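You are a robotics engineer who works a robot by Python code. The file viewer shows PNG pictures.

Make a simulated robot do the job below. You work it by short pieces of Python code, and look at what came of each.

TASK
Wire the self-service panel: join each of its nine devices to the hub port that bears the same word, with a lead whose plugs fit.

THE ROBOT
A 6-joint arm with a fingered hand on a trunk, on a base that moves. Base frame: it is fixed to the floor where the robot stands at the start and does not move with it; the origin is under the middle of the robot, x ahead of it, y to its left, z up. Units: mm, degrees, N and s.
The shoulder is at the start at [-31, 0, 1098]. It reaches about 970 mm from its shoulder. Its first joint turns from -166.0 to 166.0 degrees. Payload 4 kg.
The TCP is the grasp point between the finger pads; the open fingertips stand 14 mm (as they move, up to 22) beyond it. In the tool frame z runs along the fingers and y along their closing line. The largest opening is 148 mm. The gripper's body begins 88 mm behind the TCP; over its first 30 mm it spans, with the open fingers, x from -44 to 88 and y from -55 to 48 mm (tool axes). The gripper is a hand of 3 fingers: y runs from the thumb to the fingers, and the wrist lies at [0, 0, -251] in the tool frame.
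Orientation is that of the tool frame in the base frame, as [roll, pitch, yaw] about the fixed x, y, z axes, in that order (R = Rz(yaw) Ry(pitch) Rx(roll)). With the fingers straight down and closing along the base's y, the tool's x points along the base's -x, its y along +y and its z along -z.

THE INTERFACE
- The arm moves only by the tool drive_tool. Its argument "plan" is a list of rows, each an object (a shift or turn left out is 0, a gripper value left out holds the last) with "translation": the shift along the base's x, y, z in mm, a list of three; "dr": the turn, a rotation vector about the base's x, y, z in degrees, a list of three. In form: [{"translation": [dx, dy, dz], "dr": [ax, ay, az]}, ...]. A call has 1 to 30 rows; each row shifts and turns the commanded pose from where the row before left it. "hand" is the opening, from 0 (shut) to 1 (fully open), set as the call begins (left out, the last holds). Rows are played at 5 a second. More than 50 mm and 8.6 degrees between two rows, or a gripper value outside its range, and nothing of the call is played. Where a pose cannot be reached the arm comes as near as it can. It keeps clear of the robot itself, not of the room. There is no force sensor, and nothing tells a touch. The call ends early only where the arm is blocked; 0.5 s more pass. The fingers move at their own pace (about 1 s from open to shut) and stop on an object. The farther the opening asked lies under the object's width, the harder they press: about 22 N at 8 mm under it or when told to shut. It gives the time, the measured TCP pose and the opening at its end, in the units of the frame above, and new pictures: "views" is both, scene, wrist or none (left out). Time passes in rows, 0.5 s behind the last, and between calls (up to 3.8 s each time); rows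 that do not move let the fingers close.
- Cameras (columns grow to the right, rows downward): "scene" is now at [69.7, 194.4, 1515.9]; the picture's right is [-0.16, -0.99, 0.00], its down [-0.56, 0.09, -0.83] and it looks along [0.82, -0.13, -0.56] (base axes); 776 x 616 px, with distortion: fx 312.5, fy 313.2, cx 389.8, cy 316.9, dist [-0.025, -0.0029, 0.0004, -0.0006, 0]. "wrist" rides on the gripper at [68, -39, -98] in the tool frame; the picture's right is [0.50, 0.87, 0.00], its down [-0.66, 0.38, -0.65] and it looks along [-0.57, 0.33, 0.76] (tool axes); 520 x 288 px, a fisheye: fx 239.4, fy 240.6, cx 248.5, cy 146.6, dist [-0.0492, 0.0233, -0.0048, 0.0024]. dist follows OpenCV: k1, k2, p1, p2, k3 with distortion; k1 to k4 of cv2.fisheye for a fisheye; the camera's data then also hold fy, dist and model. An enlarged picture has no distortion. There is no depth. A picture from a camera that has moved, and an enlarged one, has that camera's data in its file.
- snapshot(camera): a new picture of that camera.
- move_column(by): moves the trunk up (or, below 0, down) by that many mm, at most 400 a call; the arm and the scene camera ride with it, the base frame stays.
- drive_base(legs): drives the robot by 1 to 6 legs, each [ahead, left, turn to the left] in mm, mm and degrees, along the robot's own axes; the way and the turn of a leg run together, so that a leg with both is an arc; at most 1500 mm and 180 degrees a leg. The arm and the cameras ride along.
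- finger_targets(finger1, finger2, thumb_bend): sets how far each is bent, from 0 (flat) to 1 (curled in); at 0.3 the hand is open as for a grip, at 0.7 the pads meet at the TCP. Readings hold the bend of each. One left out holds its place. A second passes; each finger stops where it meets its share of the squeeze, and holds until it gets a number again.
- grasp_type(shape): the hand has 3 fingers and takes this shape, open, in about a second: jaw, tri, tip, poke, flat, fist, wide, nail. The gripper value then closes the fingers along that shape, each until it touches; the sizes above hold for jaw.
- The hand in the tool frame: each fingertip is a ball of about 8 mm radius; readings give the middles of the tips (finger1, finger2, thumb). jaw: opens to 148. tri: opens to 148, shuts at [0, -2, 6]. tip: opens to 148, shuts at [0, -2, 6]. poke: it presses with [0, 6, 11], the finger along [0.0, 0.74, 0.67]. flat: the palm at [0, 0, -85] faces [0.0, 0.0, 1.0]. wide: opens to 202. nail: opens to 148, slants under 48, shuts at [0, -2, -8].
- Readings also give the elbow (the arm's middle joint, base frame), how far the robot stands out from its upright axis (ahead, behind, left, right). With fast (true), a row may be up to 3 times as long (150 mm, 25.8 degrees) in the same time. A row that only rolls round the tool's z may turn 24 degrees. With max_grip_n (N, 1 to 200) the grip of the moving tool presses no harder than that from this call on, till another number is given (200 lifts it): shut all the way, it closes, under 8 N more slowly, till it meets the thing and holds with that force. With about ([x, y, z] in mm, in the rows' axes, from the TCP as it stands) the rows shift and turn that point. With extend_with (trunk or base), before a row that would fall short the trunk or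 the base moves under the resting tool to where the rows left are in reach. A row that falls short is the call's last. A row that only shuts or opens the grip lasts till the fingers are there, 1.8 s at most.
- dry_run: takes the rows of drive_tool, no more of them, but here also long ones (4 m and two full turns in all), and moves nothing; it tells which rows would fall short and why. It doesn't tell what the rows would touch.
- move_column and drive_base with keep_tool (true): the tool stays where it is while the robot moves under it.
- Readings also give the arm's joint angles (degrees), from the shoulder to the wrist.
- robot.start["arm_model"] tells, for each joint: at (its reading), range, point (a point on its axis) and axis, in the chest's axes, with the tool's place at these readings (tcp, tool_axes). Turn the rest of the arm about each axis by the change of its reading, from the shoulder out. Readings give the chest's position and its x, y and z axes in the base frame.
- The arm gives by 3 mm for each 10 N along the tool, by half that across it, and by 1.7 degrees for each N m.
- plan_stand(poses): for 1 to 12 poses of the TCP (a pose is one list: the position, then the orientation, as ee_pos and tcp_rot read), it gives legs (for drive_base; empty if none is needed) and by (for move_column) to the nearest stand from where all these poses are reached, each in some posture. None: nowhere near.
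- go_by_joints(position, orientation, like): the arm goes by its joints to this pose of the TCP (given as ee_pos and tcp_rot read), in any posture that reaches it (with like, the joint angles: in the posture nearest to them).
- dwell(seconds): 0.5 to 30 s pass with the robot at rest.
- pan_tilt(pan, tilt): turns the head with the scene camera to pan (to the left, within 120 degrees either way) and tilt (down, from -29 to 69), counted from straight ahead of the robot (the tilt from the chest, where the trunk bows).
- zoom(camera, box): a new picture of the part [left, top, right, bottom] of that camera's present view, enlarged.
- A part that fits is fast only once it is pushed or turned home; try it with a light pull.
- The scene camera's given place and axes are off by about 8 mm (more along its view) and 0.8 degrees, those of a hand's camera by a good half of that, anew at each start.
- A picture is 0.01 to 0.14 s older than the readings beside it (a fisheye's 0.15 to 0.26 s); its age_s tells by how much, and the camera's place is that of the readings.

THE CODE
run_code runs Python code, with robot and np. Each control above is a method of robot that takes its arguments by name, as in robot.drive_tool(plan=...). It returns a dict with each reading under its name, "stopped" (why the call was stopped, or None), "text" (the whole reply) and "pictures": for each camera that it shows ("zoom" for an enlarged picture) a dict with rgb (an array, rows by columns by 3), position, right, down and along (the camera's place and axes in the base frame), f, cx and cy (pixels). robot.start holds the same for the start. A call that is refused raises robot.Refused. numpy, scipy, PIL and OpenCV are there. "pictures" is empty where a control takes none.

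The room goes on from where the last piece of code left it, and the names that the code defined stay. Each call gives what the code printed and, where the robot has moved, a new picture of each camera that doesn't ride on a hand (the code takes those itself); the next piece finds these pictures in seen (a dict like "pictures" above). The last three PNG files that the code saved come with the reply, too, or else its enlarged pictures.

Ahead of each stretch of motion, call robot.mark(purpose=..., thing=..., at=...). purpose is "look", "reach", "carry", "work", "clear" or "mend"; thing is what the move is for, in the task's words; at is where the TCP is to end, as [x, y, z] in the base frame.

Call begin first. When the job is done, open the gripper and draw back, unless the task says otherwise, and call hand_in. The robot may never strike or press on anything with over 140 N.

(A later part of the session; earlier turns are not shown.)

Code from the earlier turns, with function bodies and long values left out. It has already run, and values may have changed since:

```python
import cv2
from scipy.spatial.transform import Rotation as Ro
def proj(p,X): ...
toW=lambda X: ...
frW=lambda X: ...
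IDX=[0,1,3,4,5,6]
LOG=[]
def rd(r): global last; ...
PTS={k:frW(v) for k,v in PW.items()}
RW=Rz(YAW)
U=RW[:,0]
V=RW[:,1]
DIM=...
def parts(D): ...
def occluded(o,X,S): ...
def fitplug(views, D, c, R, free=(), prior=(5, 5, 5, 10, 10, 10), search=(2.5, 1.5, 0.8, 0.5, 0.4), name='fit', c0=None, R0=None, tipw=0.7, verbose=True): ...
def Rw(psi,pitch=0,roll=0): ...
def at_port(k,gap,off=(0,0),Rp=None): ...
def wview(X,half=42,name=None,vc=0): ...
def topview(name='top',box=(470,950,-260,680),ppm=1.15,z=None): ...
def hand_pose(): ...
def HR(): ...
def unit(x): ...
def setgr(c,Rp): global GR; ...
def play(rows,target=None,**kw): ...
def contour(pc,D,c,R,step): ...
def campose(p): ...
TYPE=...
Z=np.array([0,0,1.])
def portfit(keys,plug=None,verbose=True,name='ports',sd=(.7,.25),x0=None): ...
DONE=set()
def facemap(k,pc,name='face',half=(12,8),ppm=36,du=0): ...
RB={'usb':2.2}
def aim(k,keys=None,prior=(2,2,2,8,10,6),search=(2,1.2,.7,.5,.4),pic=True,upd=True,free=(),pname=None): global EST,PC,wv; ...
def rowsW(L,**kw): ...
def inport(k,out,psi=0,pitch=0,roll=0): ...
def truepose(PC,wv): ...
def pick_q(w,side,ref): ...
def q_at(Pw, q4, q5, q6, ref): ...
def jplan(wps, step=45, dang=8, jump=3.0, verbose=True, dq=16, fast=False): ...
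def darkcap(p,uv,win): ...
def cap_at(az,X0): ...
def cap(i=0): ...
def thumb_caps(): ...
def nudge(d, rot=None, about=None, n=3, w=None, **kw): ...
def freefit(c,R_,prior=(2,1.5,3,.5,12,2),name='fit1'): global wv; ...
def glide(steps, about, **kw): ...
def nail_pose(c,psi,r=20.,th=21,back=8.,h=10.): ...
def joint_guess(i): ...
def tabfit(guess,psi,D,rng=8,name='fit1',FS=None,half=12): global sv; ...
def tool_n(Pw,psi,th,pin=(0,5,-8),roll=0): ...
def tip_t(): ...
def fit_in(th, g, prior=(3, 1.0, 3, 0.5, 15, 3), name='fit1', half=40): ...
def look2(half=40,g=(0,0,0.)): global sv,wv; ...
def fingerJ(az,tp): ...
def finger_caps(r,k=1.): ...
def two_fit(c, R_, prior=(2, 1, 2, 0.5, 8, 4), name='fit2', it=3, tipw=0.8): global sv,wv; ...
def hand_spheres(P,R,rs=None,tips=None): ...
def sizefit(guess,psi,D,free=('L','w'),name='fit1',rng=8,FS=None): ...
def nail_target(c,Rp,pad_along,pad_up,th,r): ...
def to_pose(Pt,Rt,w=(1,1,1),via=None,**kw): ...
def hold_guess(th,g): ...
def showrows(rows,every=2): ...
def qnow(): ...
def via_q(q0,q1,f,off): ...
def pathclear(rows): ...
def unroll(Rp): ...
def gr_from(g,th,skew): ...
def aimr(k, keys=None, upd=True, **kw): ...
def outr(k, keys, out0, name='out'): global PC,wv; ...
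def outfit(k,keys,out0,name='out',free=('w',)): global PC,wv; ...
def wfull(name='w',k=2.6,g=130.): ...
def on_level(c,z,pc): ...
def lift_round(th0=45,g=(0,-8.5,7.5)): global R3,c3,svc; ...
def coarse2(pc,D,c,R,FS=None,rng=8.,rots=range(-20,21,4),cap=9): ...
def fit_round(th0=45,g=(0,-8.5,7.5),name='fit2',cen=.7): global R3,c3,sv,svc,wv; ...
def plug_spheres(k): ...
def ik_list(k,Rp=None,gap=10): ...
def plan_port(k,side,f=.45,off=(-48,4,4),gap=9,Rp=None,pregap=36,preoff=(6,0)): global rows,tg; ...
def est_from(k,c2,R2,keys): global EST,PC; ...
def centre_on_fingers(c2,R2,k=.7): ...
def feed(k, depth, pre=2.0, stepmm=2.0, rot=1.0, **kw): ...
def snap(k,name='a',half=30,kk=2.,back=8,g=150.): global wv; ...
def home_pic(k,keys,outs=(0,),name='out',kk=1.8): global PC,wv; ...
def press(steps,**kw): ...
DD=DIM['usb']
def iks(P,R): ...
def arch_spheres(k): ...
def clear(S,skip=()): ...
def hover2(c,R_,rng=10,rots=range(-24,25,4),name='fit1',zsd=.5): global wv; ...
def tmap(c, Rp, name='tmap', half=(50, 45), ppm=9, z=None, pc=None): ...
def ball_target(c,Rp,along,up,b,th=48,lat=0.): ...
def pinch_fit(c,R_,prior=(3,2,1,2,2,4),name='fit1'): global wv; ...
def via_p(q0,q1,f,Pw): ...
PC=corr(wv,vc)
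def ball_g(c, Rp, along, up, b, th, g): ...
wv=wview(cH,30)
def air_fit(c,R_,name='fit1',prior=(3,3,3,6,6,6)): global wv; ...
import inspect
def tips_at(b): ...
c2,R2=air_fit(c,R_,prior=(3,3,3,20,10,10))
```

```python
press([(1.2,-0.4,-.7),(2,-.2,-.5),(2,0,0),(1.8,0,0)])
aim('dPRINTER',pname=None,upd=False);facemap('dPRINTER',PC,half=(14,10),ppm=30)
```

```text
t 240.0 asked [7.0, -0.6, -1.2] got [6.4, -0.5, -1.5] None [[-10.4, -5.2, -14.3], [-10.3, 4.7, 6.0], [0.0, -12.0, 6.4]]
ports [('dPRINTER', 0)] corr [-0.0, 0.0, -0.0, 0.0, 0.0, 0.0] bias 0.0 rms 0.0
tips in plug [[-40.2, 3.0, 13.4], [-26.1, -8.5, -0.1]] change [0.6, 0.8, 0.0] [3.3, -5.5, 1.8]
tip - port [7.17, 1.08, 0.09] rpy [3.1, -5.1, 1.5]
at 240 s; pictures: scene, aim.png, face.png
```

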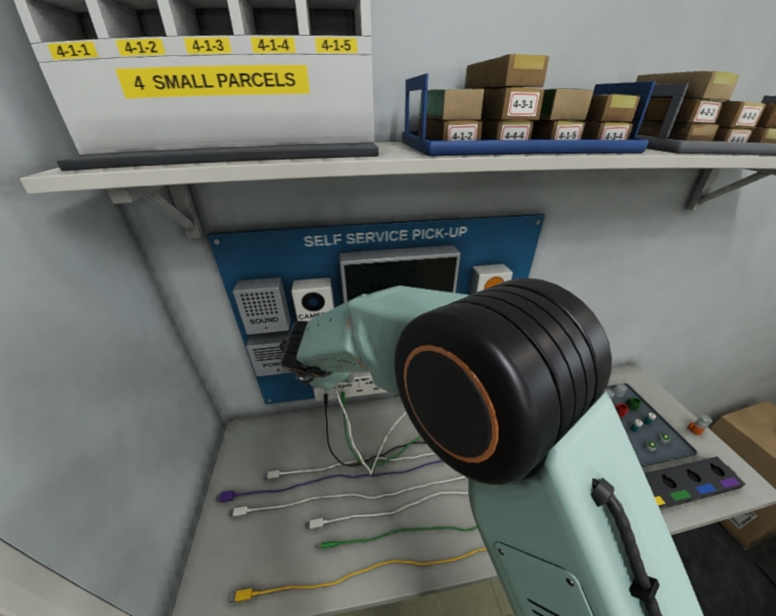

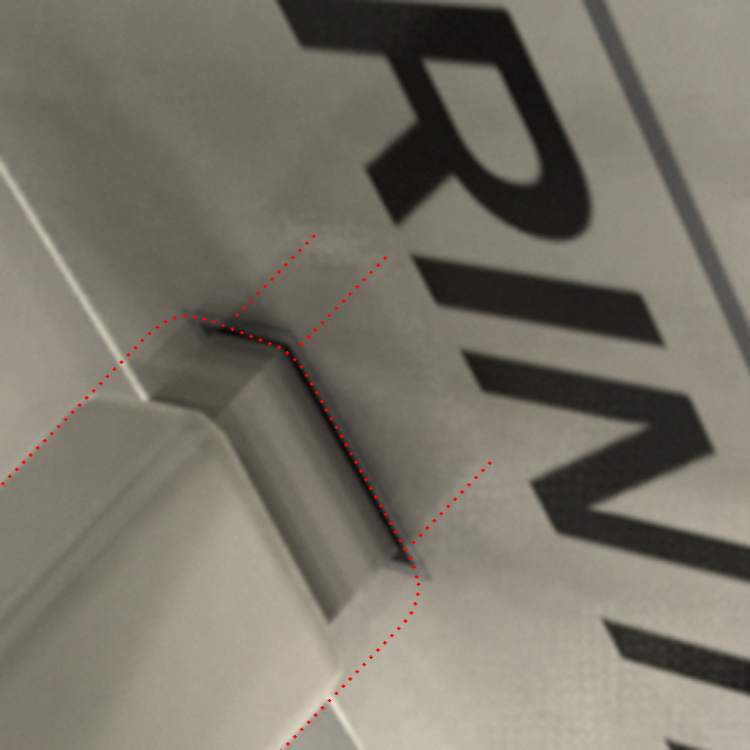

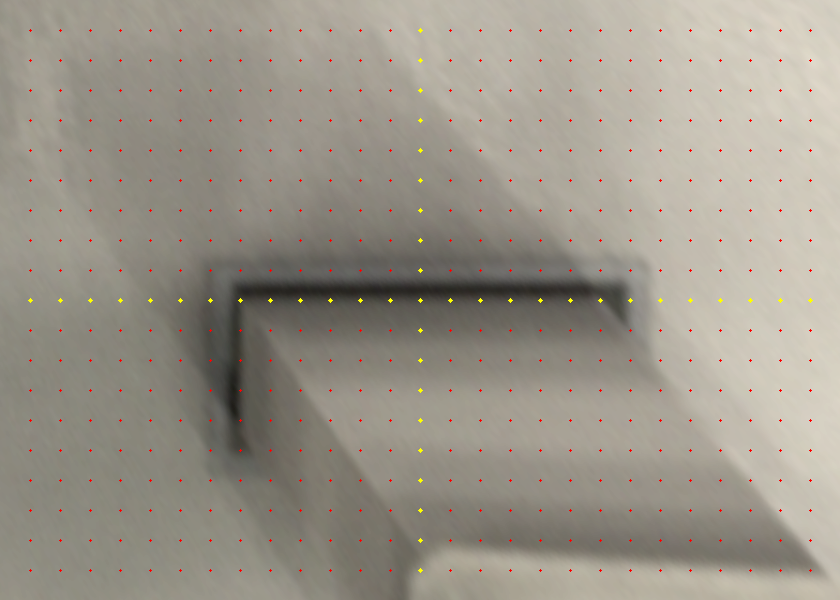

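```python
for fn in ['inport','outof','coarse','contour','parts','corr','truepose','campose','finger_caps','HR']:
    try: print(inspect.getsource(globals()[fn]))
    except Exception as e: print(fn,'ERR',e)
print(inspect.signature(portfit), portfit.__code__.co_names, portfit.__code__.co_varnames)
print(TYPE)
wfull()
```

```text
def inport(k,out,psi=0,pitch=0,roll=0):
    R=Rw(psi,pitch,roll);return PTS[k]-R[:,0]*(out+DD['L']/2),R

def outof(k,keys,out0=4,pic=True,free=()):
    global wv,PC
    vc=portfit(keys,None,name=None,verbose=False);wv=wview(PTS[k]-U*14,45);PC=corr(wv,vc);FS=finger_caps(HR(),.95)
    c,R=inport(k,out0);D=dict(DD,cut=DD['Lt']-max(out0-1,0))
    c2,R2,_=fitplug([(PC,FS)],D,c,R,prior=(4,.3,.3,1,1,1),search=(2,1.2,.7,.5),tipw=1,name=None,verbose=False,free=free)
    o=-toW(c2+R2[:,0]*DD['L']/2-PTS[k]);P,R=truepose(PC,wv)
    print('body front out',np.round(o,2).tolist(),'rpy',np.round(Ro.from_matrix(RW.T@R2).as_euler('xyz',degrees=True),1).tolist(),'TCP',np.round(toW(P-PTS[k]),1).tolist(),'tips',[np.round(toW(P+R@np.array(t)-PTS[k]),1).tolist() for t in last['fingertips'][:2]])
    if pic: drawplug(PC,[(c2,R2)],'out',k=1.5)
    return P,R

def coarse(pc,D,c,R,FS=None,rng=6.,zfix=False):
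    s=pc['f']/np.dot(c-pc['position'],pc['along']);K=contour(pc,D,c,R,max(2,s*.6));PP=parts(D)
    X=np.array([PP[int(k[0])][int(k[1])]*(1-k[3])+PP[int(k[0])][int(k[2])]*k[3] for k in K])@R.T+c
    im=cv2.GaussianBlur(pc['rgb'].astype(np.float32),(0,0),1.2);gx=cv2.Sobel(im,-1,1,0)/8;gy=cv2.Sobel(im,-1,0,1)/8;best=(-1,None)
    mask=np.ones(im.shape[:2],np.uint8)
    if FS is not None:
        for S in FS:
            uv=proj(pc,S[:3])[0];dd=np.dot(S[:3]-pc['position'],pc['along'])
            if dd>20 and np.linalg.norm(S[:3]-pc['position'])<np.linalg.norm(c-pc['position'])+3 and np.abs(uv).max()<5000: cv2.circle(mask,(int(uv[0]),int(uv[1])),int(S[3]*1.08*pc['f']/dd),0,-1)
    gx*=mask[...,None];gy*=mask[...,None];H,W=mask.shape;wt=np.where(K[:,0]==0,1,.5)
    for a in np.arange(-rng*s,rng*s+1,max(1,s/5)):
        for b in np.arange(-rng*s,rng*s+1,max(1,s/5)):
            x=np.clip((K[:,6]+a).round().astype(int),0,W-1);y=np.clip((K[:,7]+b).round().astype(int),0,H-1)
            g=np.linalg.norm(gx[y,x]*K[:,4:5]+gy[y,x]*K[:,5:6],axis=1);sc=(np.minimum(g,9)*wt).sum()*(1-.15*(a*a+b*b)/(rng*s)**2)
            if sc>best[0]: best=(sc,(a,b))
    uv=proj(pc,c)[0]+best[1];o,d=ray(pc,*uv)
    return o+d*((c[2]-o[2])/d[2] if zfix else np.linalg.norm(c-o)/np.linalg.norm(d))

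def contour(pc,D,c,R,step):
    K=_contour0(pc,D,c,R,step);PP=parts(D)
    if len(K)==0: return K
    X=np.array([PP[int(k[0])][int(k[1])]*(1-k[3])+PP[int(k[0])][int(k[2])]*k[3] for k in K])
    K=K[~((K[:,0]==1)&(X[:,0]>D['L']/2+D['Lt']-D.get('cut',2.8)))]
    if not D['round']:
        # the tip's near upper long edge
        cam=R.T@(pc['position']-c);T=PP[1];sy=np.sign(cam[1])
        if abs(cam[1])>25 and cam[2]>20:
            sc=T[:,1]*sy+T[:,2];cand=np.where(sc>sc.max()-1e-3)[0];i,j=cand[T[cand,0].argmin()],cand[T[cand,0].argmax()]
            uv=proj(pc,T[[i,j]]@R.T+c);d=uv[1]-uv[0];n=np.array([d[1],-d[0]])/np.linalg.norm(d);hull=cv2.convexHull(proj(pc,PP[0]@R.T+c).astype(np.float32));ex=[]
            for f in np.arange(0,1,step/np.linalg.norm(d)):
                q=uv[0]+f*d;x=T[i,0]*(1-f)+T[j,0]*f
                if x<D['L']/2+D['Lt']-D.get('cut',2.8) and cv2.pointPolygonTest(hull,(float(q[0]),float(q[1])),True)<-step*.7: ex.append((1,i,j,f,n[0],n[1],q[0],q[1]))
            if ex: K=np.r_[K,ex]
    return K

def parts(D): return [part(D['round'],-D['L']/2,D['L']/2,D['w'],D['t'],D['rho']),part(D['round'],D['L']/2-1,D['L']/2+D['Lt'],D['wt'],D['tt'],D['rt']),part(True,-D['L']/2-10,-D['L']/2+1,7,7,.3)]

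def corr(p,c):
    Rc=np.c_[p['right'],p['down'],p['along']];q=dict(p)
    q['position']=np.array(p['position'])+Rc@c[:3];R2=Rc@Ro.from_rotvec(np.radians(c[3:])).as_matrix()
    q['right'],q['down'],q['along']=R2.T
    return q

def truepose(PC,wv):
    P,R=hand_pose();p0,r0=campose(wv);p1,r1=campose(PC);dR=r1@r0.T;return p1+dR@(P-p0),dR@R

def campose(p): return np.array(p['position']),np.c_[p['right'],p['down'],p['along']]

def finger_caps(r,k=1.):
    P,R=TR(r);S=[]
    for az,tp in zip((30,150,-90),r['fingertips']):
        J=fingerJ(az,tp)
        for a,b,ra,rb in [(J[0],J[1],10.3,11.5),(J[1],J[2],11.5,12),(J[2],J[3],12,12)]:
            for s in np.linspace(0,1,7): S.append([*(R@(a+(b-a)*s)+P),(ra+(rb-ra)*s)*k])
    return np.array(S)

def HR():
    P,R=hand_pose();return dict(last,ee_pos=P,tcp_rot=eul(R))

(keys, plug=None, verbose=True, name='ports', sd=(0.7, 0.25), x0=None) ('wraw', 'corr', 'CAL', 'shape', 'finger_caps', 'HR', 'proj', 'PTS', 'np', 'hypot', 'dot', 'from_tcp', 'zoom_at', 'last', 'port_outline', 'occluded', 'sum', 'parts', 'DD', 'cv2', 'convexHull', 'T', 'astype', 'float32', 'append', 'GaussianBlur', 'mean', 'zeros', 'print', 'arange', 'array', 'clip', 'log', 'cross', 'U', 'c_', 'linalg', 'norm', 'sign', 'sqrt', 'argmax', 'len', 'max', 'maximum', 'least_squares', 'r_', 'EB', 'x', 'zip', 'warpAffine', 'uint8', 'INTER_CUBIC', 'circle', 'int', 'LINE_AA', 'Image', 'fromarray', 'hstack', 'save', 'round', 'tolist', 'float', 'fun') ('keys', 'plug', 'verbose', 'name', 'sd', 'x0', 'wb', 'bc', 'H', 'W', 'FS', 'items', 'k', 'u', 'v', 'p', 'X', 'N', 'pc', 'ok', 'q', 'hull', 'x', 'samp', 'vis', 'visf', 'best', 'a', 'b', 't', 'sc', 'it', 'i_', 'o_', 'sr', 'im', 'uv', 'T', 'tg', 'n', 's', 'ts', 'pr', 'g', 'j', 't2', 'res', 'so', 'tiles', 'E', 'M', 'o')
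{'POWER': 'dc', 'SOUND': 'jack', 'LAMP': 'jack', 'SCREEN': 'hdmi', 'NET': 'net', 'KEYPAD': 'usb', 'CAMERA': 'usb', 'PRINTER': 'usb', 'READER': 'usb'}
at 240 s; pictures: w.png
```

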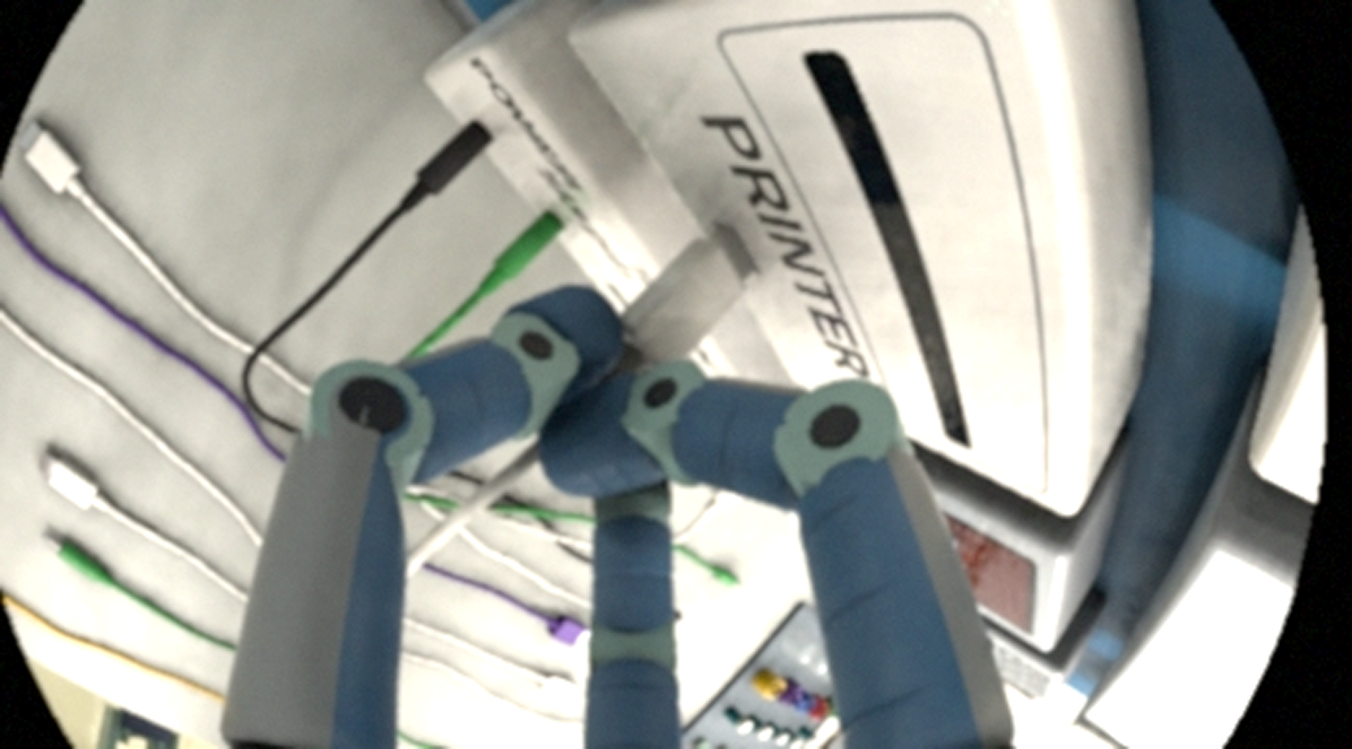

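```python
REF={}
def faceim(k,pc,half=(30,26),ppm=8):
    a,b=np.meshgrid(np.arange(half[0],-half[0],-1/ppm),np.arange(half[1],-half[1],-1/ppm));X=PTS[k]+np.outer(a.ravel(),V)+np.outer(b.ravel(),Z);uv=proj(pc,X).astype(np.float32)
    H,W=pc['rgb'].shape[:2];g=np.log(cv2.GaussianBlur(pc['rgb'].astype(np.float32).mean(2),(0,0),.8)+8)
    im=cv2.remap(g,uv[:,0].reshape(a.shape),uv[:,1].reshape(a.shape),cv2.INTER_LINEAR,borderMode=cv2.BORDER_REPLICATE)
    ok=(uv[:,0]>4)&(uv[:,0]<W-4)&(uv[:,1]>4)&(uv[:,1]<H-4)&~occluded(pc['position'],X,finger_caps(HR(),1.15))
    ok=ok.reshape(a.shape)&(b>3.6)
    return im-cv2.GaussianBlur(im,(0,0),ppm*1.),ok
def keep_ref(k):
    # remember the lettering over the port, from a picture whose camera was fitted to the port
    w2=wview(PTS[k]+Z*8,42);p0,r0=campose(wv);p1,r1=campose(PC);REF[k]=faceim(k,recam(w2,p0,r0,p1,r1))
def recam(w2,p0,r0,p1,r1):
    dR=r1@r0.T;q=dict(w2);q['position']=p1+dR@(np.array(w2['position'])-p0)
    for n in('right','down','along'): q[n]=dR@np.array(w2[n])
    return q
def face_off(k,rng=5,ppm=8):
    im,ok=faceim(k,wview(PTS[k]+Z*8,42));A,oa=REF[k];n=rng*ppm;B=np.pad(im*ok,n).astype(np.float32);ob=np.pad(ok,n).astype(np.float32);A=(A*oa).astype(np.float32);oa=oa.astype(np.float32)
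    mt=lambda x,y:cv2.matchTemplate(x,y,cv2.TM_CCORR);S=mt(B,A)/np.sqrt(mt(B*B,oa)*mt(ob,A*A)+1e-9);j,i=np.unravel_index(S.argmax(),S.shape)
    return -(i-n)/ppm,-(j-n)/ppm,float(S.max())
def infit(k,off=None,name='in',outs=None):
    # how a plug sits in its socket: depth and tilt, and where the hand stands
    global wv,PC
    if off is None: off=face_off(k);print('face off',np.round(off,2).tolist())
    wv=wview(PTS[k]-U*16,45);e=V*off[0]+Z*off[1];a=unit(PTS[k]-wv['position']);PC=dict(wv,position=wv['position']-(e-a*(e@a)));FS=finger_caps(HR(),.95)
    im=cv2.GaussianBlur(np.sqrt(wv['rgb'].astype(np.float32)+3)*14,(0,0),1.);gx=cv2.Sobel(im,-1,1,0)/8;gy=cv2.Sobel(im,-1,0,1)/8;H,W=im.shape[:2]
    c,R=inport(k,2);K=contour(PC,DD,c,R,4);K=K[K[:,0]==0];A=parts(DD)[0];Xl=A[K[:,1].astype(int)]*(1-K[:,3:4])+A[K[:,2].astype(int)]*K[:,3:4];ok=~occluded(PC['position'],Xl@R.T+c,FS);Xl=Xl[ok];N=K[ok,4:6];res=[]
    for o in (np.arange(-1,DD['Lt']+1,.25) if outs is None else outs):
        best=(-1,)
        for ps in np.arange(-7,7.1,1):
            for pi in np.arange(-7,7.1,1):
                c,R=inport(k,o,ps,pi);uv=proj(PC,Xl@R.T+c);x=np.clip(uv[:,0].round().astype(int),0,W-1);y=np.clip(uv[:,1].round().astype(int),0,H-1)
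                s=np.minimum(np.linalg.norm(gx[y,x]*N[:,:1]+gy[y,x]*N[:,1:],axis=1),4).mean()*(1-.002*(ps*ps+pi*pi))
                if s>best[0]: best=(s,o,ps,pi)
        res.append(best)
    b=max(res);c,R=inport(k,*b[1:]);print('coarse',np.round(b,2).tolist())
    c2,R2,_=fitplug([(PC,FS)],dict(DD,cut=DD['Lt']+1),c,R,prior=(1,.5,.5,2,2,2),search=(.7,.5,.4),tipw=0,name=name,verbose=False)
    f=toW(c2+R2[:,0]*DD['L']/2-PTS[k]);P,R=truepose(PC,wv)
    print('body front',np.round(f,2).tolist(),'rpy',np.round(Ro.from_matrix(RW.T@R2).as_euler('xyz',degrees=True),1).tolist(),'TCP',toW(P-PTS[k]).round(1).tolist(),'tips',np.round(toW(tip_t()@R.T+P-PTS[k]),1).tolist())
    return c2,R2
infit('dPRINTER',(-.1,-2.1));pass
```

```text
coarse [3.36, 4.5, 0.0, -2.0]
body front [-4.52, -0.26, -0.41] rpy [0.4, -0.8, -1.4] TCP [-38.0, 1.0, 5.7] tips [[-55.8, 1.8, 10.2], [-40.3, -8.6, -2.5], [-38.2, 10.9, -3.6]]
at 240 s; pictures: in.png
```

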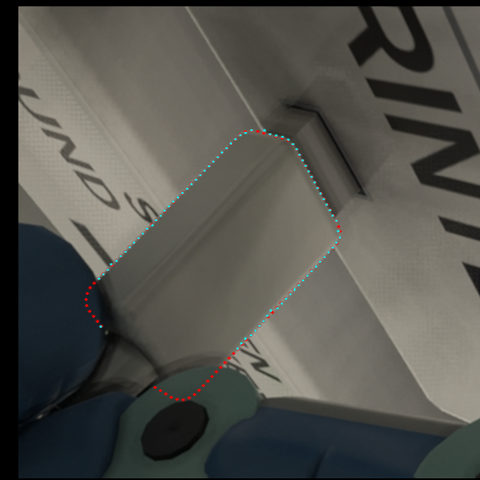

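```python
for r in LOG:
    if 'ee_pos' in r:
        p=toW(np.array(r['ee_pos']))
        if abs(p[1]-147.5)<12 and abs(p[2]-895)<20 and p[0]>820: print(r['time_s'],(p-toW(PTS['hPRINTER'])).round(1).tolist(),r['bend'],r['fingertips'])
```

```text
36.4 [-26.1, -10.8, 8.4] [0.82, 0.71, 0.67] [[-9.0, -5.8, -12.1], [-6.9, 3.3, 4.4], [-0.1, -16.4, 6.6]]
39.7 [-22.1, -11.8, 10.5] [0.82, 0.7, 0.67] [[-9.0, -5.8, -12.1], [-6.9, 3.3, 4.4], [-0.1, -16.4, 6.6]]
40.7 [-15.6, -11.6, 10.1] [0.82, 0.7, 0.67] [[-9.0, -5.8, -12.1], [-6.9, 3.3, 4.4], [-0.1, -16.4, 6.6]]
66.9 [-44.0, -0.5, 14.4] [0.65, 0.65, 0.87] [[12.3, 7.3, 9.1], [-12.9, 6.7, 7.9], [0.1, 14.0, -15.8]]
67.9 [-31.8, -0.1, 14.9] [0.65, 0.65, 0.88] [[12.3, 7.3, 9.1], [-12.9, 6.7, 7.9], [0.0, 14.2, -15.1]]
68.8 [-26.3, 1.4, 15.9] [0.65, 0.65, 0.85] [[12.3, 7.3, 9.1], [-12.9, 8.8, 7.8], [-0.1, 15.1, -15.3]]
70.0 [-26.8, -0.7, 16.5] [0.65, 0.65, 0.87] [[13.7, 8.3, 9.8], [-12.9, 8.8, 7.8], [-0.1, 15.1, -15.3]]
71.4 [-17.5, 0.5, 16.1] [0.66, 0.66, 0.87] [[11.1, 8.8, 8.7], [-10.8, 10.6, 7.8], [-0.1, 15.1, -15.3]]
72.3 [-15.9, 1.0, 17.5] [0.68, 0.68, 0.87] [[12.6, 1.5, 6.8], [-9.9, 3.4, 7.1], [0.6, 13.7, -16.3]]
73.7 [-15.8, 0.4, 15.9] [0.63, 0.63, 0.84] [[17.4, 10.9, 5.6], [-18.2, 9.8, 6.1], [0.6, 13.7, -16.3]]
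74.6 [-25.1, 0.7, 10.0] [0.63, 0.63, 0.84] [[17.4, 10.9, 5.6], [-18.2, 9.8, 6.1], [0.2, 14.1, -18.6]]
75.5 [-26.9, 1.3, 10.4] [0.63, 0.65, 0.86] [[14.3, 6.3, 10.1], [-12.5, 6.3, 9.8], [0.2, 13.8, -15.8]]
76.6 [-20.9, 2.3, 10.8] [0.64, 0.66, 0.83] [[14.3, 6.3, 10.1], [-12.2, 6.9, 8.6], [-0.1, 14.8, -16.9]]
77.4 [-25.1, 1.3, 11.3] [0.64, 0.66, 0.84] [[15.3, 5.7, 10.1], [-12.5, 4.2, 9.5], [0.2, 14.2, -16.9]]
78.8 [-28.1, 2.6, 11.8] [0.63, 0.63, 0.86] [[17.8, 9.8, 7.4], [-18.1, 9.8, 6.4], [0.0, 15.0, -18.1]]
79.7 [-45.6, 1.3, 11.1] [0.63, 0.63, 0.84] [[17.8, 9.8, 7.4], [-18.1, 9.8, 6.4], [-0.2, 15.0, -15.2]]
81.0 [-45.9, -0.7, 11.6] [0.69, 0.69, 0.84] [[9.0, 4.2, 6.5], [-8.3, 3.8, 7.2], [0.7, 14.2, -17.7]]
82.1 [-39.3, 0.6, 11.3] [0.68, 0.67, 0.85] [[8.2, 6.7, 8.7], [-9.0, 7.2, 7.9], [0.7, 14.2, -17.7]]
83.1 [-35.7, 1.0, 11.8] [0.68, 0.68, 0.88] [[9.8, 6.1, 5.3], [-7.6, 8.3, 6.2], [-0.3, 14.4, -14.6]]
84.1 [-36.5, 0.1, 10.7] [0.68, 0.68, 0.85] [[8.9, 6.8, 7.8], [-8.6, 6.2, 7.9], [-0.3, 14.8, -17.2]]
85.4 [-28.3, 1.3, 12.9] [0.64, 0.65, 0.84] [[16.0, 11.0, 6.3], [-15.0, 7.3, 7.0], [-0.7, 13.9, -17.6]]
at 240 s; pictures: none, as the robot has not moved
```

```python
keep_ref('dPRINTER')
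press([(1.2,-0.4,.7),(2,-.4,.6),(2,-.2,.3),(1.8,-.1,0)])
infit('dPRINTER');pass
```

```text
t 241.2 asked [7.0, -1.1, 1.6] got [4.6, 0.4, 0.2] None [[-10.4, -5.2, -14.3], [-8.1, 6.8, 5.4], [-0.4, -8.8, 6.3]]
face off [-0.75, -2.62, 0.82]
coarse [3.87, 0.0, -1.0, 1.0]
body front [-0.08, 0.01, 0.02] rpy [-0.7, 0.8, -1.7] TCP [-33.2, 1.6, 5.7] tips [[-51.0, 2.4, 10.3], [-33.6, -8.7, -0.2], [-32.8, 8.5, -2.5]]
at 241 s; pictures: scene, in.png
```

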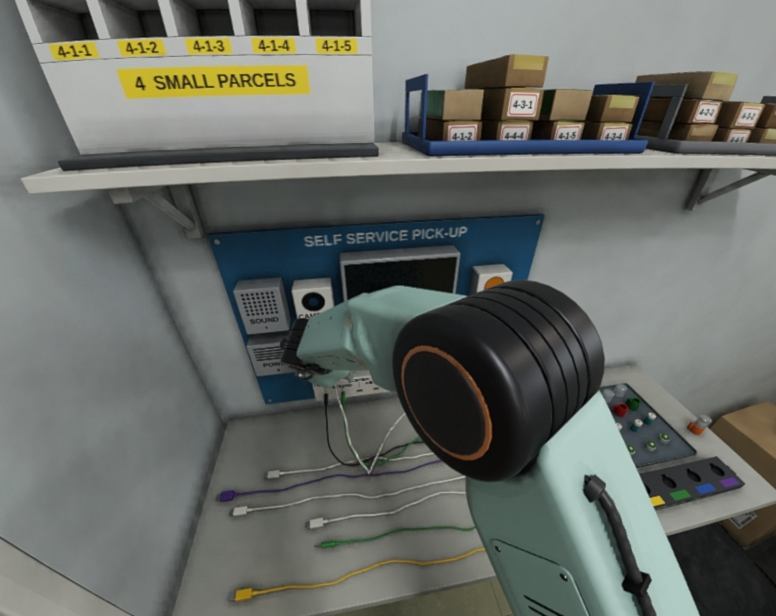

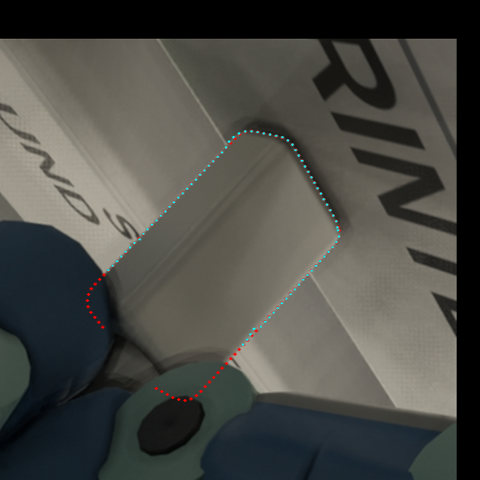

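```python
press([(-2,0.3,-.3),(-3,0.2,-.3),(-3,0,0),(-2,0,0)])
infit('dPRINTER');pass
```

```text
t 242.6 asked [-10.0, 0.5, -0.6] got [-4.0, -0.5, -0.2] None [[-10.4, -5.2, -14.3], [-8.2, 5.0, 5.7], [-0.2, -7.3, 3.5]]
face off [-1.62, -3.0, 0.72]
coarse [3.71, 0.0, 2.0, 4.0]
body front [-0.01, -0.07, 0.19] rpy [0.8, 3.4, 1.5] TCP [-36.8, 1.6, 5.4] tips [[-54.7, 2.4, 9.9], [-37.6, -7.1, -1.4], [-37.3, 7.6, 0.0]]
at 243 s; pictures: scene, in.png
```

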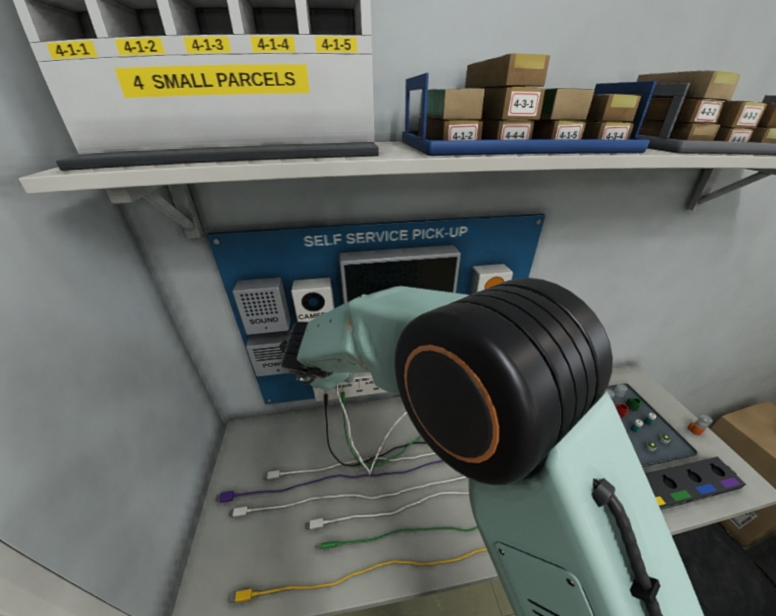

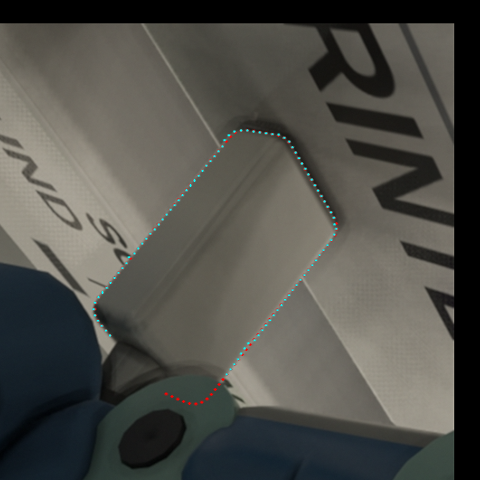

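```python
DONE.add('dPRINTER')
cb=frW([778.3,-30.7,786.8]);Rb=Rw(-92)
hv=nail_target(cb,Rb,-22.5,14,19.5,23);print(toW(hv[0]),iks(*hv),np.round(qnow()[IDX]))
robot.mark(purpose='clear',thing='white plug in the PRINTER device',at=(hand_pose()[0]+frW([-30,0,45])).round().tolist())
r=rd(robot.finger_targets(finger2=.62,thumb_bend=.62));print(r['fingertips'])
infit('dPRINTER',outs=np.arange(-1,3,.25));pass
```

```text
[778.6 -21.7 797.1] [[5, 46, 88, -29, 41, -69], [5, 46, 88, 151, -41, 111]] [-28.  28.  91. 128. -31. -49.]
[[-9.7, -5.7, -13.7], [-19.9, 10.4, 6.1], [0.2, -15.2, 0.3]]
face off [-2.88, -3.0, 0.64]
coarse [3.85, 0.25, 2.0, 0.0]
body front [-0.25, 0.08, -0.07] rpy [0.2, 1.2, 1.2] TCP [-39.1, 1.5, 6.0] tips [[-56.3, 3.0, 10.2], [-46.5, -17.7, -5.1], [-44.0, 14.8, 0.6]]
at 244 s; pictures: scene, in.png
```

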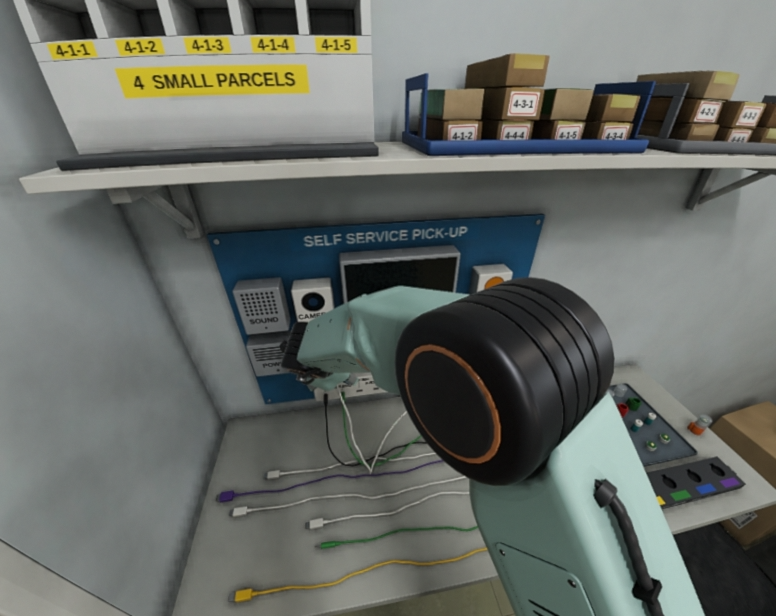

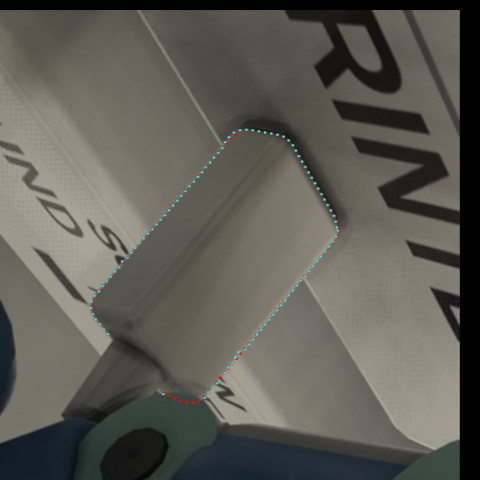

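```python
NAIL=True;RS=(23,23,23);CUR='dc';DD=DIM['dc']
hv=nail_target(cb,Rb,-22.5,16,19.5,23);q0=qnow();q1=pick_q(hv,-1,q0)
rows=jplan([via_p(q0,q1,.02,(836,332,1025)),via_p(q0,q1,.2,(795,290,1050)),via_p(q0,q1,.62,(755,90,965)),via_p(q0,q1,.93,(775,-12,845)),(*hv,-1)],dq=20);print(pathclear(rows[2:]))
```

```text
rows 27 max 27 8.0 clear {'low': 4.2, 'up': 17.1, 'table': 14.9, 'plugs': 9.5, 'arch': 20.4} q [[-28, 28, 92, 128, -32, -49], [-28, 24, 94, 128, -32, -46], [-27, 16, 102, 132, -34, -17], [-8, 19, 107, 142, -38, 50], [4, 39, 93, 149, -41, 100], [5, 46, 88, 151, -41, 111]]
path [[848, 332, 1000], [825, 323, 1040], [805, 303, 1054], [792, 284, 1045], [785, 253, 1027], [780, 215, 1011], [774, 175, 996], [767, 135, 983], [758, 100, 969], [752, 72, 955], [755, 45, 933], [763, 18, 902], [773, -5, 863], [778, -20, 815]]
dry: every row is in reach
{'hub': 45.5, 'low': 7.7, 'up': 19.3, 'wall': 56.2, 'shelf': 175.4, 'table': -11.5, 'lwall': 246.1, 'tray': 143.6, 'plugs': 10.3, 'arch': 10.9}
at 244 s; pictures: scene
```

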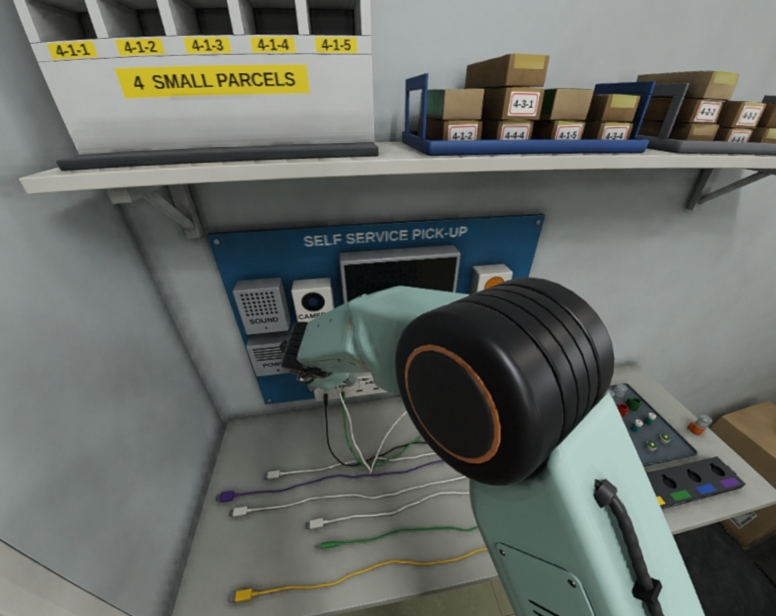

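```python
play(rows[:2])
robot.mark(purpose='reach',thing='black lead, free plug (for the POWER device)',at=hv[0].round().tolist())
play(rows[2:],hv,hand=.2)
print(tip_t().tolist())
c2,R2=hover2(cb,Rb);tmap(c2,R2)
```

```text
t 244.6 at [ 826.5  322.5 1040.4] q [-28.  21.  97. 128. -32. -40.] bend [0.83, 0.62, 0.63]
t 249.9 at [780.9 -22.6 799.4] err [ 2.3 -0.9  0.3] [-0.1, 0.1, -0.13] q [  5.  46.  87. 151. -42. 111.] bend [0.67, 0.67, 0.55]
[[19.8, 10.8, -7.7], [-20.2, 12.0, -8.3], [0.6, -22.8, -8.1]]
fit c [776.94, -31.91, 785.5] rpy [-0.0, -0.0, -92.6] {} n [114] sd [0.22, 0.12, 0.43, 0.49, 0.5, 0.37]
tips in plug [[-21.2, -17.7, 17.0], [-22.9, 22.3, 17.1]] seen - expected [-1.4, -1.2, -1.3]
at 250 s; pictures: scene, fit1.png, tmap.png
```

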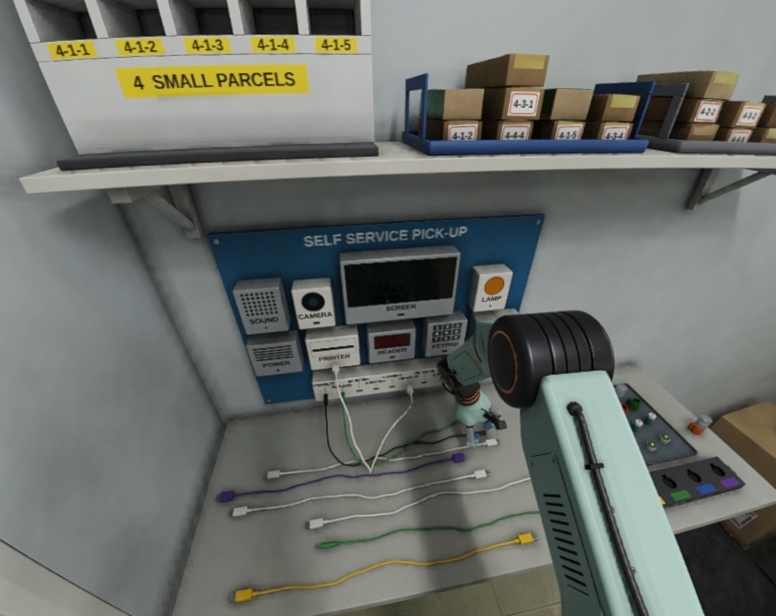

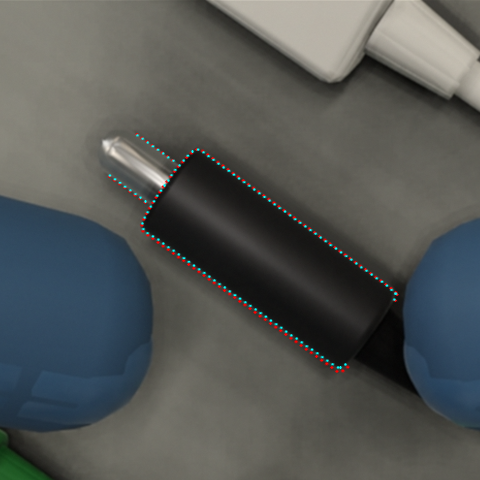

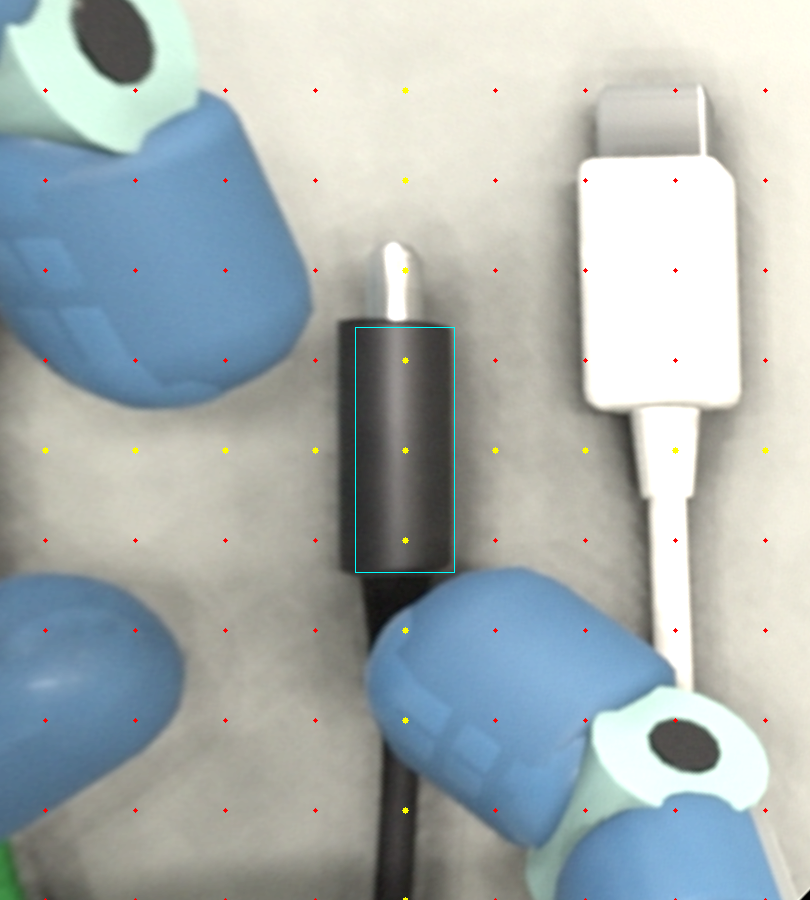

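```python
cl=on_level(c2,786.8,wv);print(toW(cl))
tp=nail_target(cl+R2[:,1]*2.5,R2,-22.3,1.0,19.5,23);robot.mark(purpose='reach',thing='black lead, free plug (for the POWER device)',at=tp[0].round().tolist())
to_pose(*tp,w=(1,1,.6));print(toW(hand_pose()[0]),tip_t().tolist())
c2,R2=hover2(cl,R2,rng=4,rots=range(-6,7,3));tmap(c2,R2)
```

```text
[776.2 -31.8 786.8]
t 250.8 asked [-0.5, 0.2, -14.8] left [-0.4, -1.2, -0.9] [0.1, -0.1, -0.1] None
[779.4 -22.  785. ] [[19.8, 10.8, -7.7], [-20.2, 12.0, -8.3], [0.6, -22.8, -8.1]]
fit c [777.31, -31.0, 785.9] rpy [-0.0, -0.1, -91.7] {} n [81] sd [0.2, 0.09, 0.32, 0.49, 0.5, 0.41]
tips in plug [[-22.1, -17.8, 2.8], [-22.8, 22.2, 2.9]] seen - expected [1.1, 0.8, -0.9]
at 251 s; pictures: scene, fit1.png, tmap.png
```

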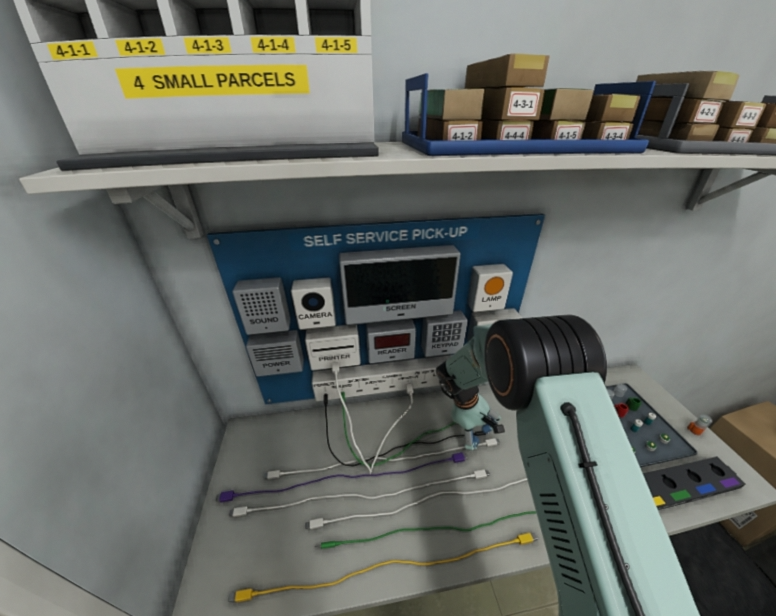

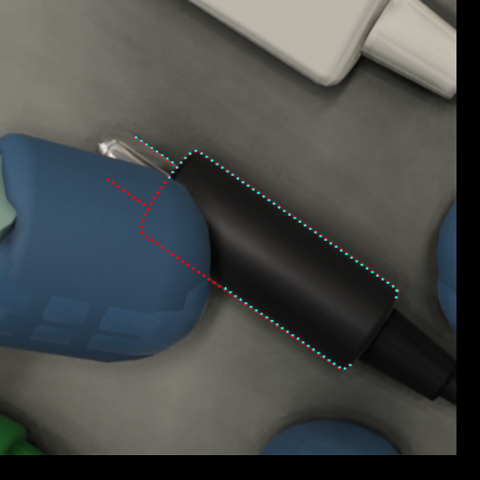

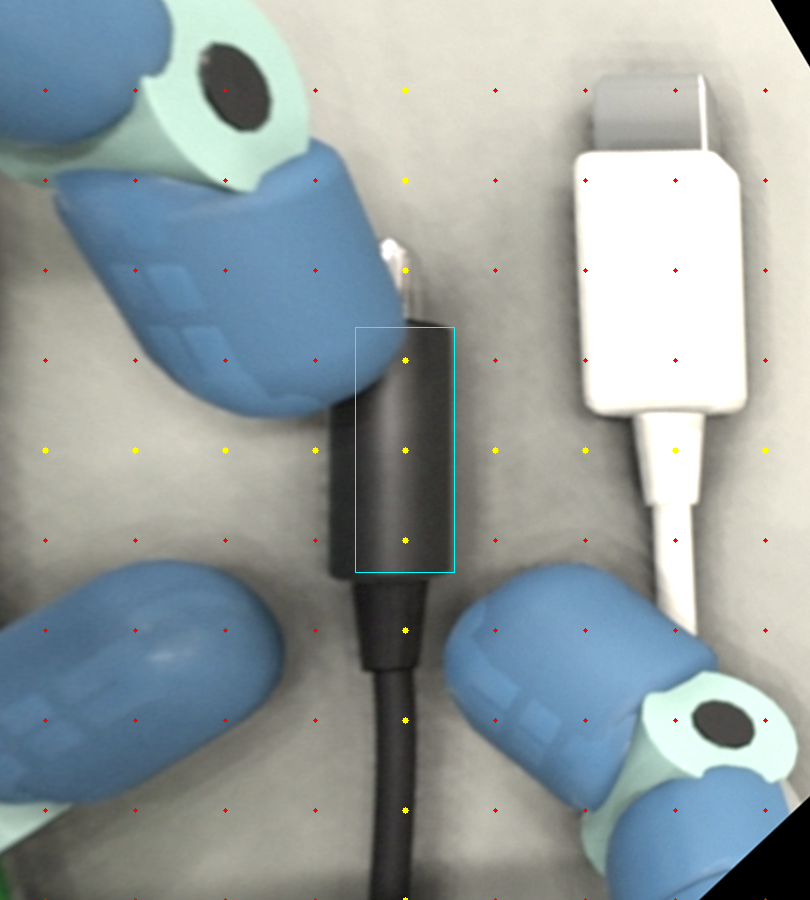

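```python
y=toW(R2[:,1])*-.7
rowsW([y+[0,0,-1.8],y+[0,0,-1.6],y+[0,0,-1.2],(0,0,0),(0,0,0),(0,0,0)],hand=0,max_grip_n=4);print(tip_t().tolist(),toW(hand_pose()[0]))
look2(36,(0,-5,0))
```

```text
t 252.4 None [0.73, 0.73, 0.56]
[[10.4, 4.1, -8.3], [-10.0, 6.8, -9.1], [0.4, -18.7, -10.6]] [777.  -20.9 783.9]
at 252 s; pictures: scene, two.png
```

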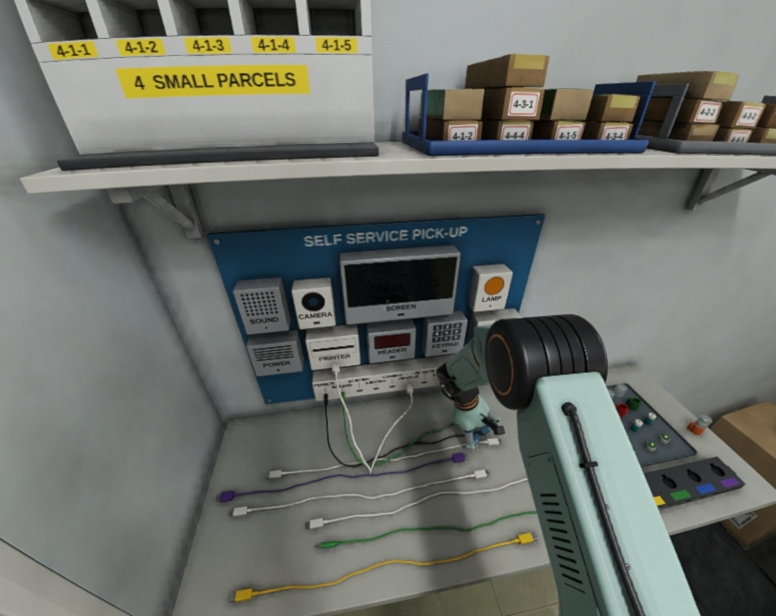

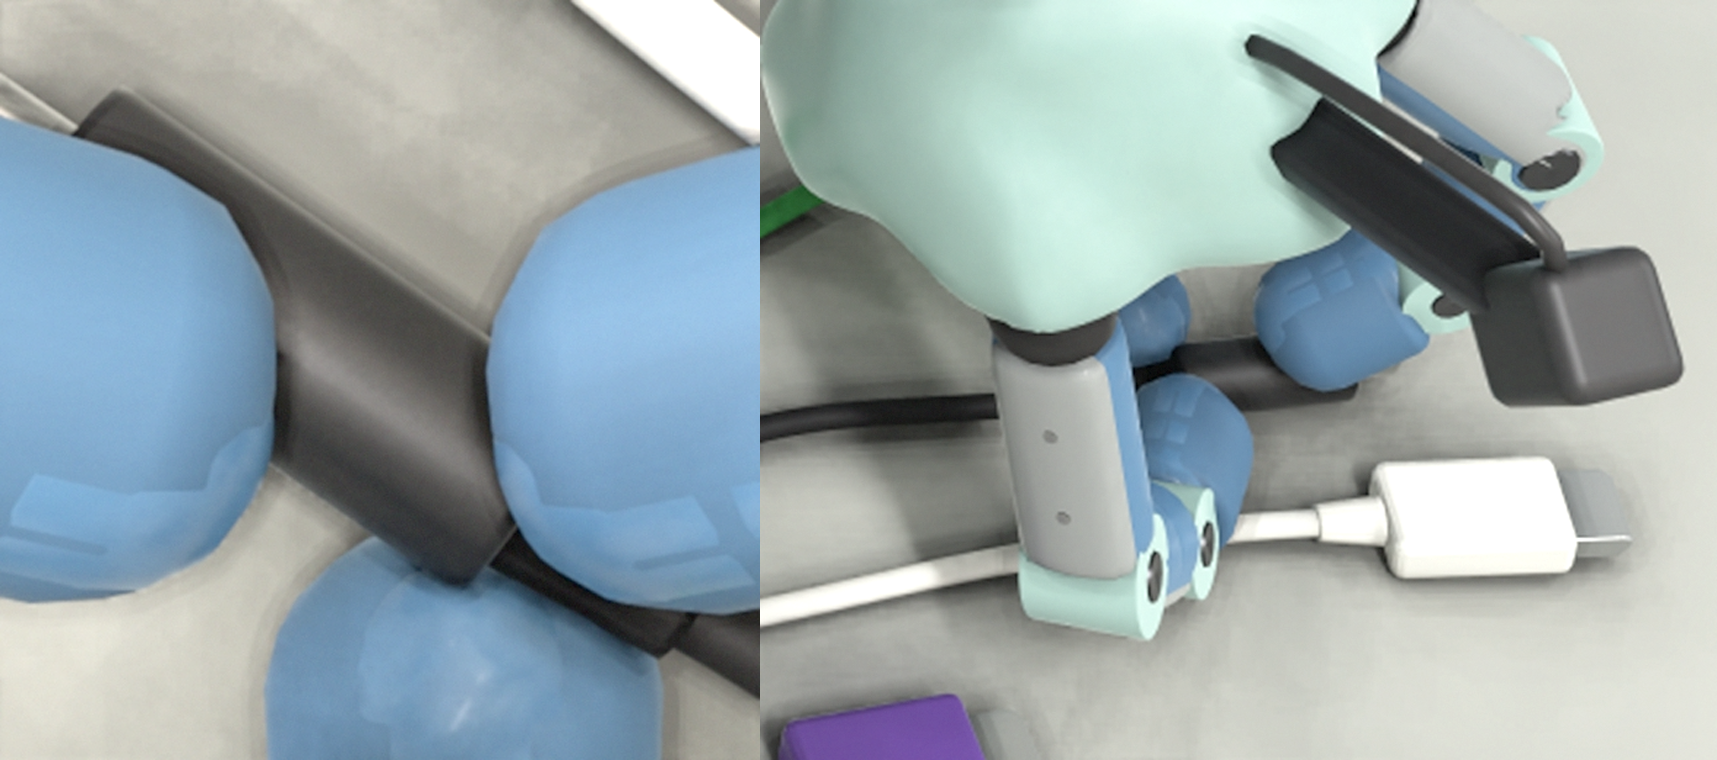

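```python
robot.mark(purpose='carry',thing='black lead, free plug to the POWER device',at=(PTS['dPOWER']-U*40).round().tolist())
lift_round();topview('top',box=(600,950,-150,520),ppm=1.9);pass
```

```text
253.9 [[9.8, 1.8, -7.4], [-8.0, 2.6, -8.2], [0.5, -13.4, -10.2]] [776.3 -22.3 810.6]
in tool: centre [-128.87, 1.26, 210.08] th_eff 91.4 skew -31.1 slid [3.9, -24.1, 16.8]
tips in plug [[-257.8, -6.4, -6.0], [-249.3, 9.2, -6.8], [-255.7, 3.2, 9.2]]
at 254 s; pictures: scene, fit2.png, top.png
```

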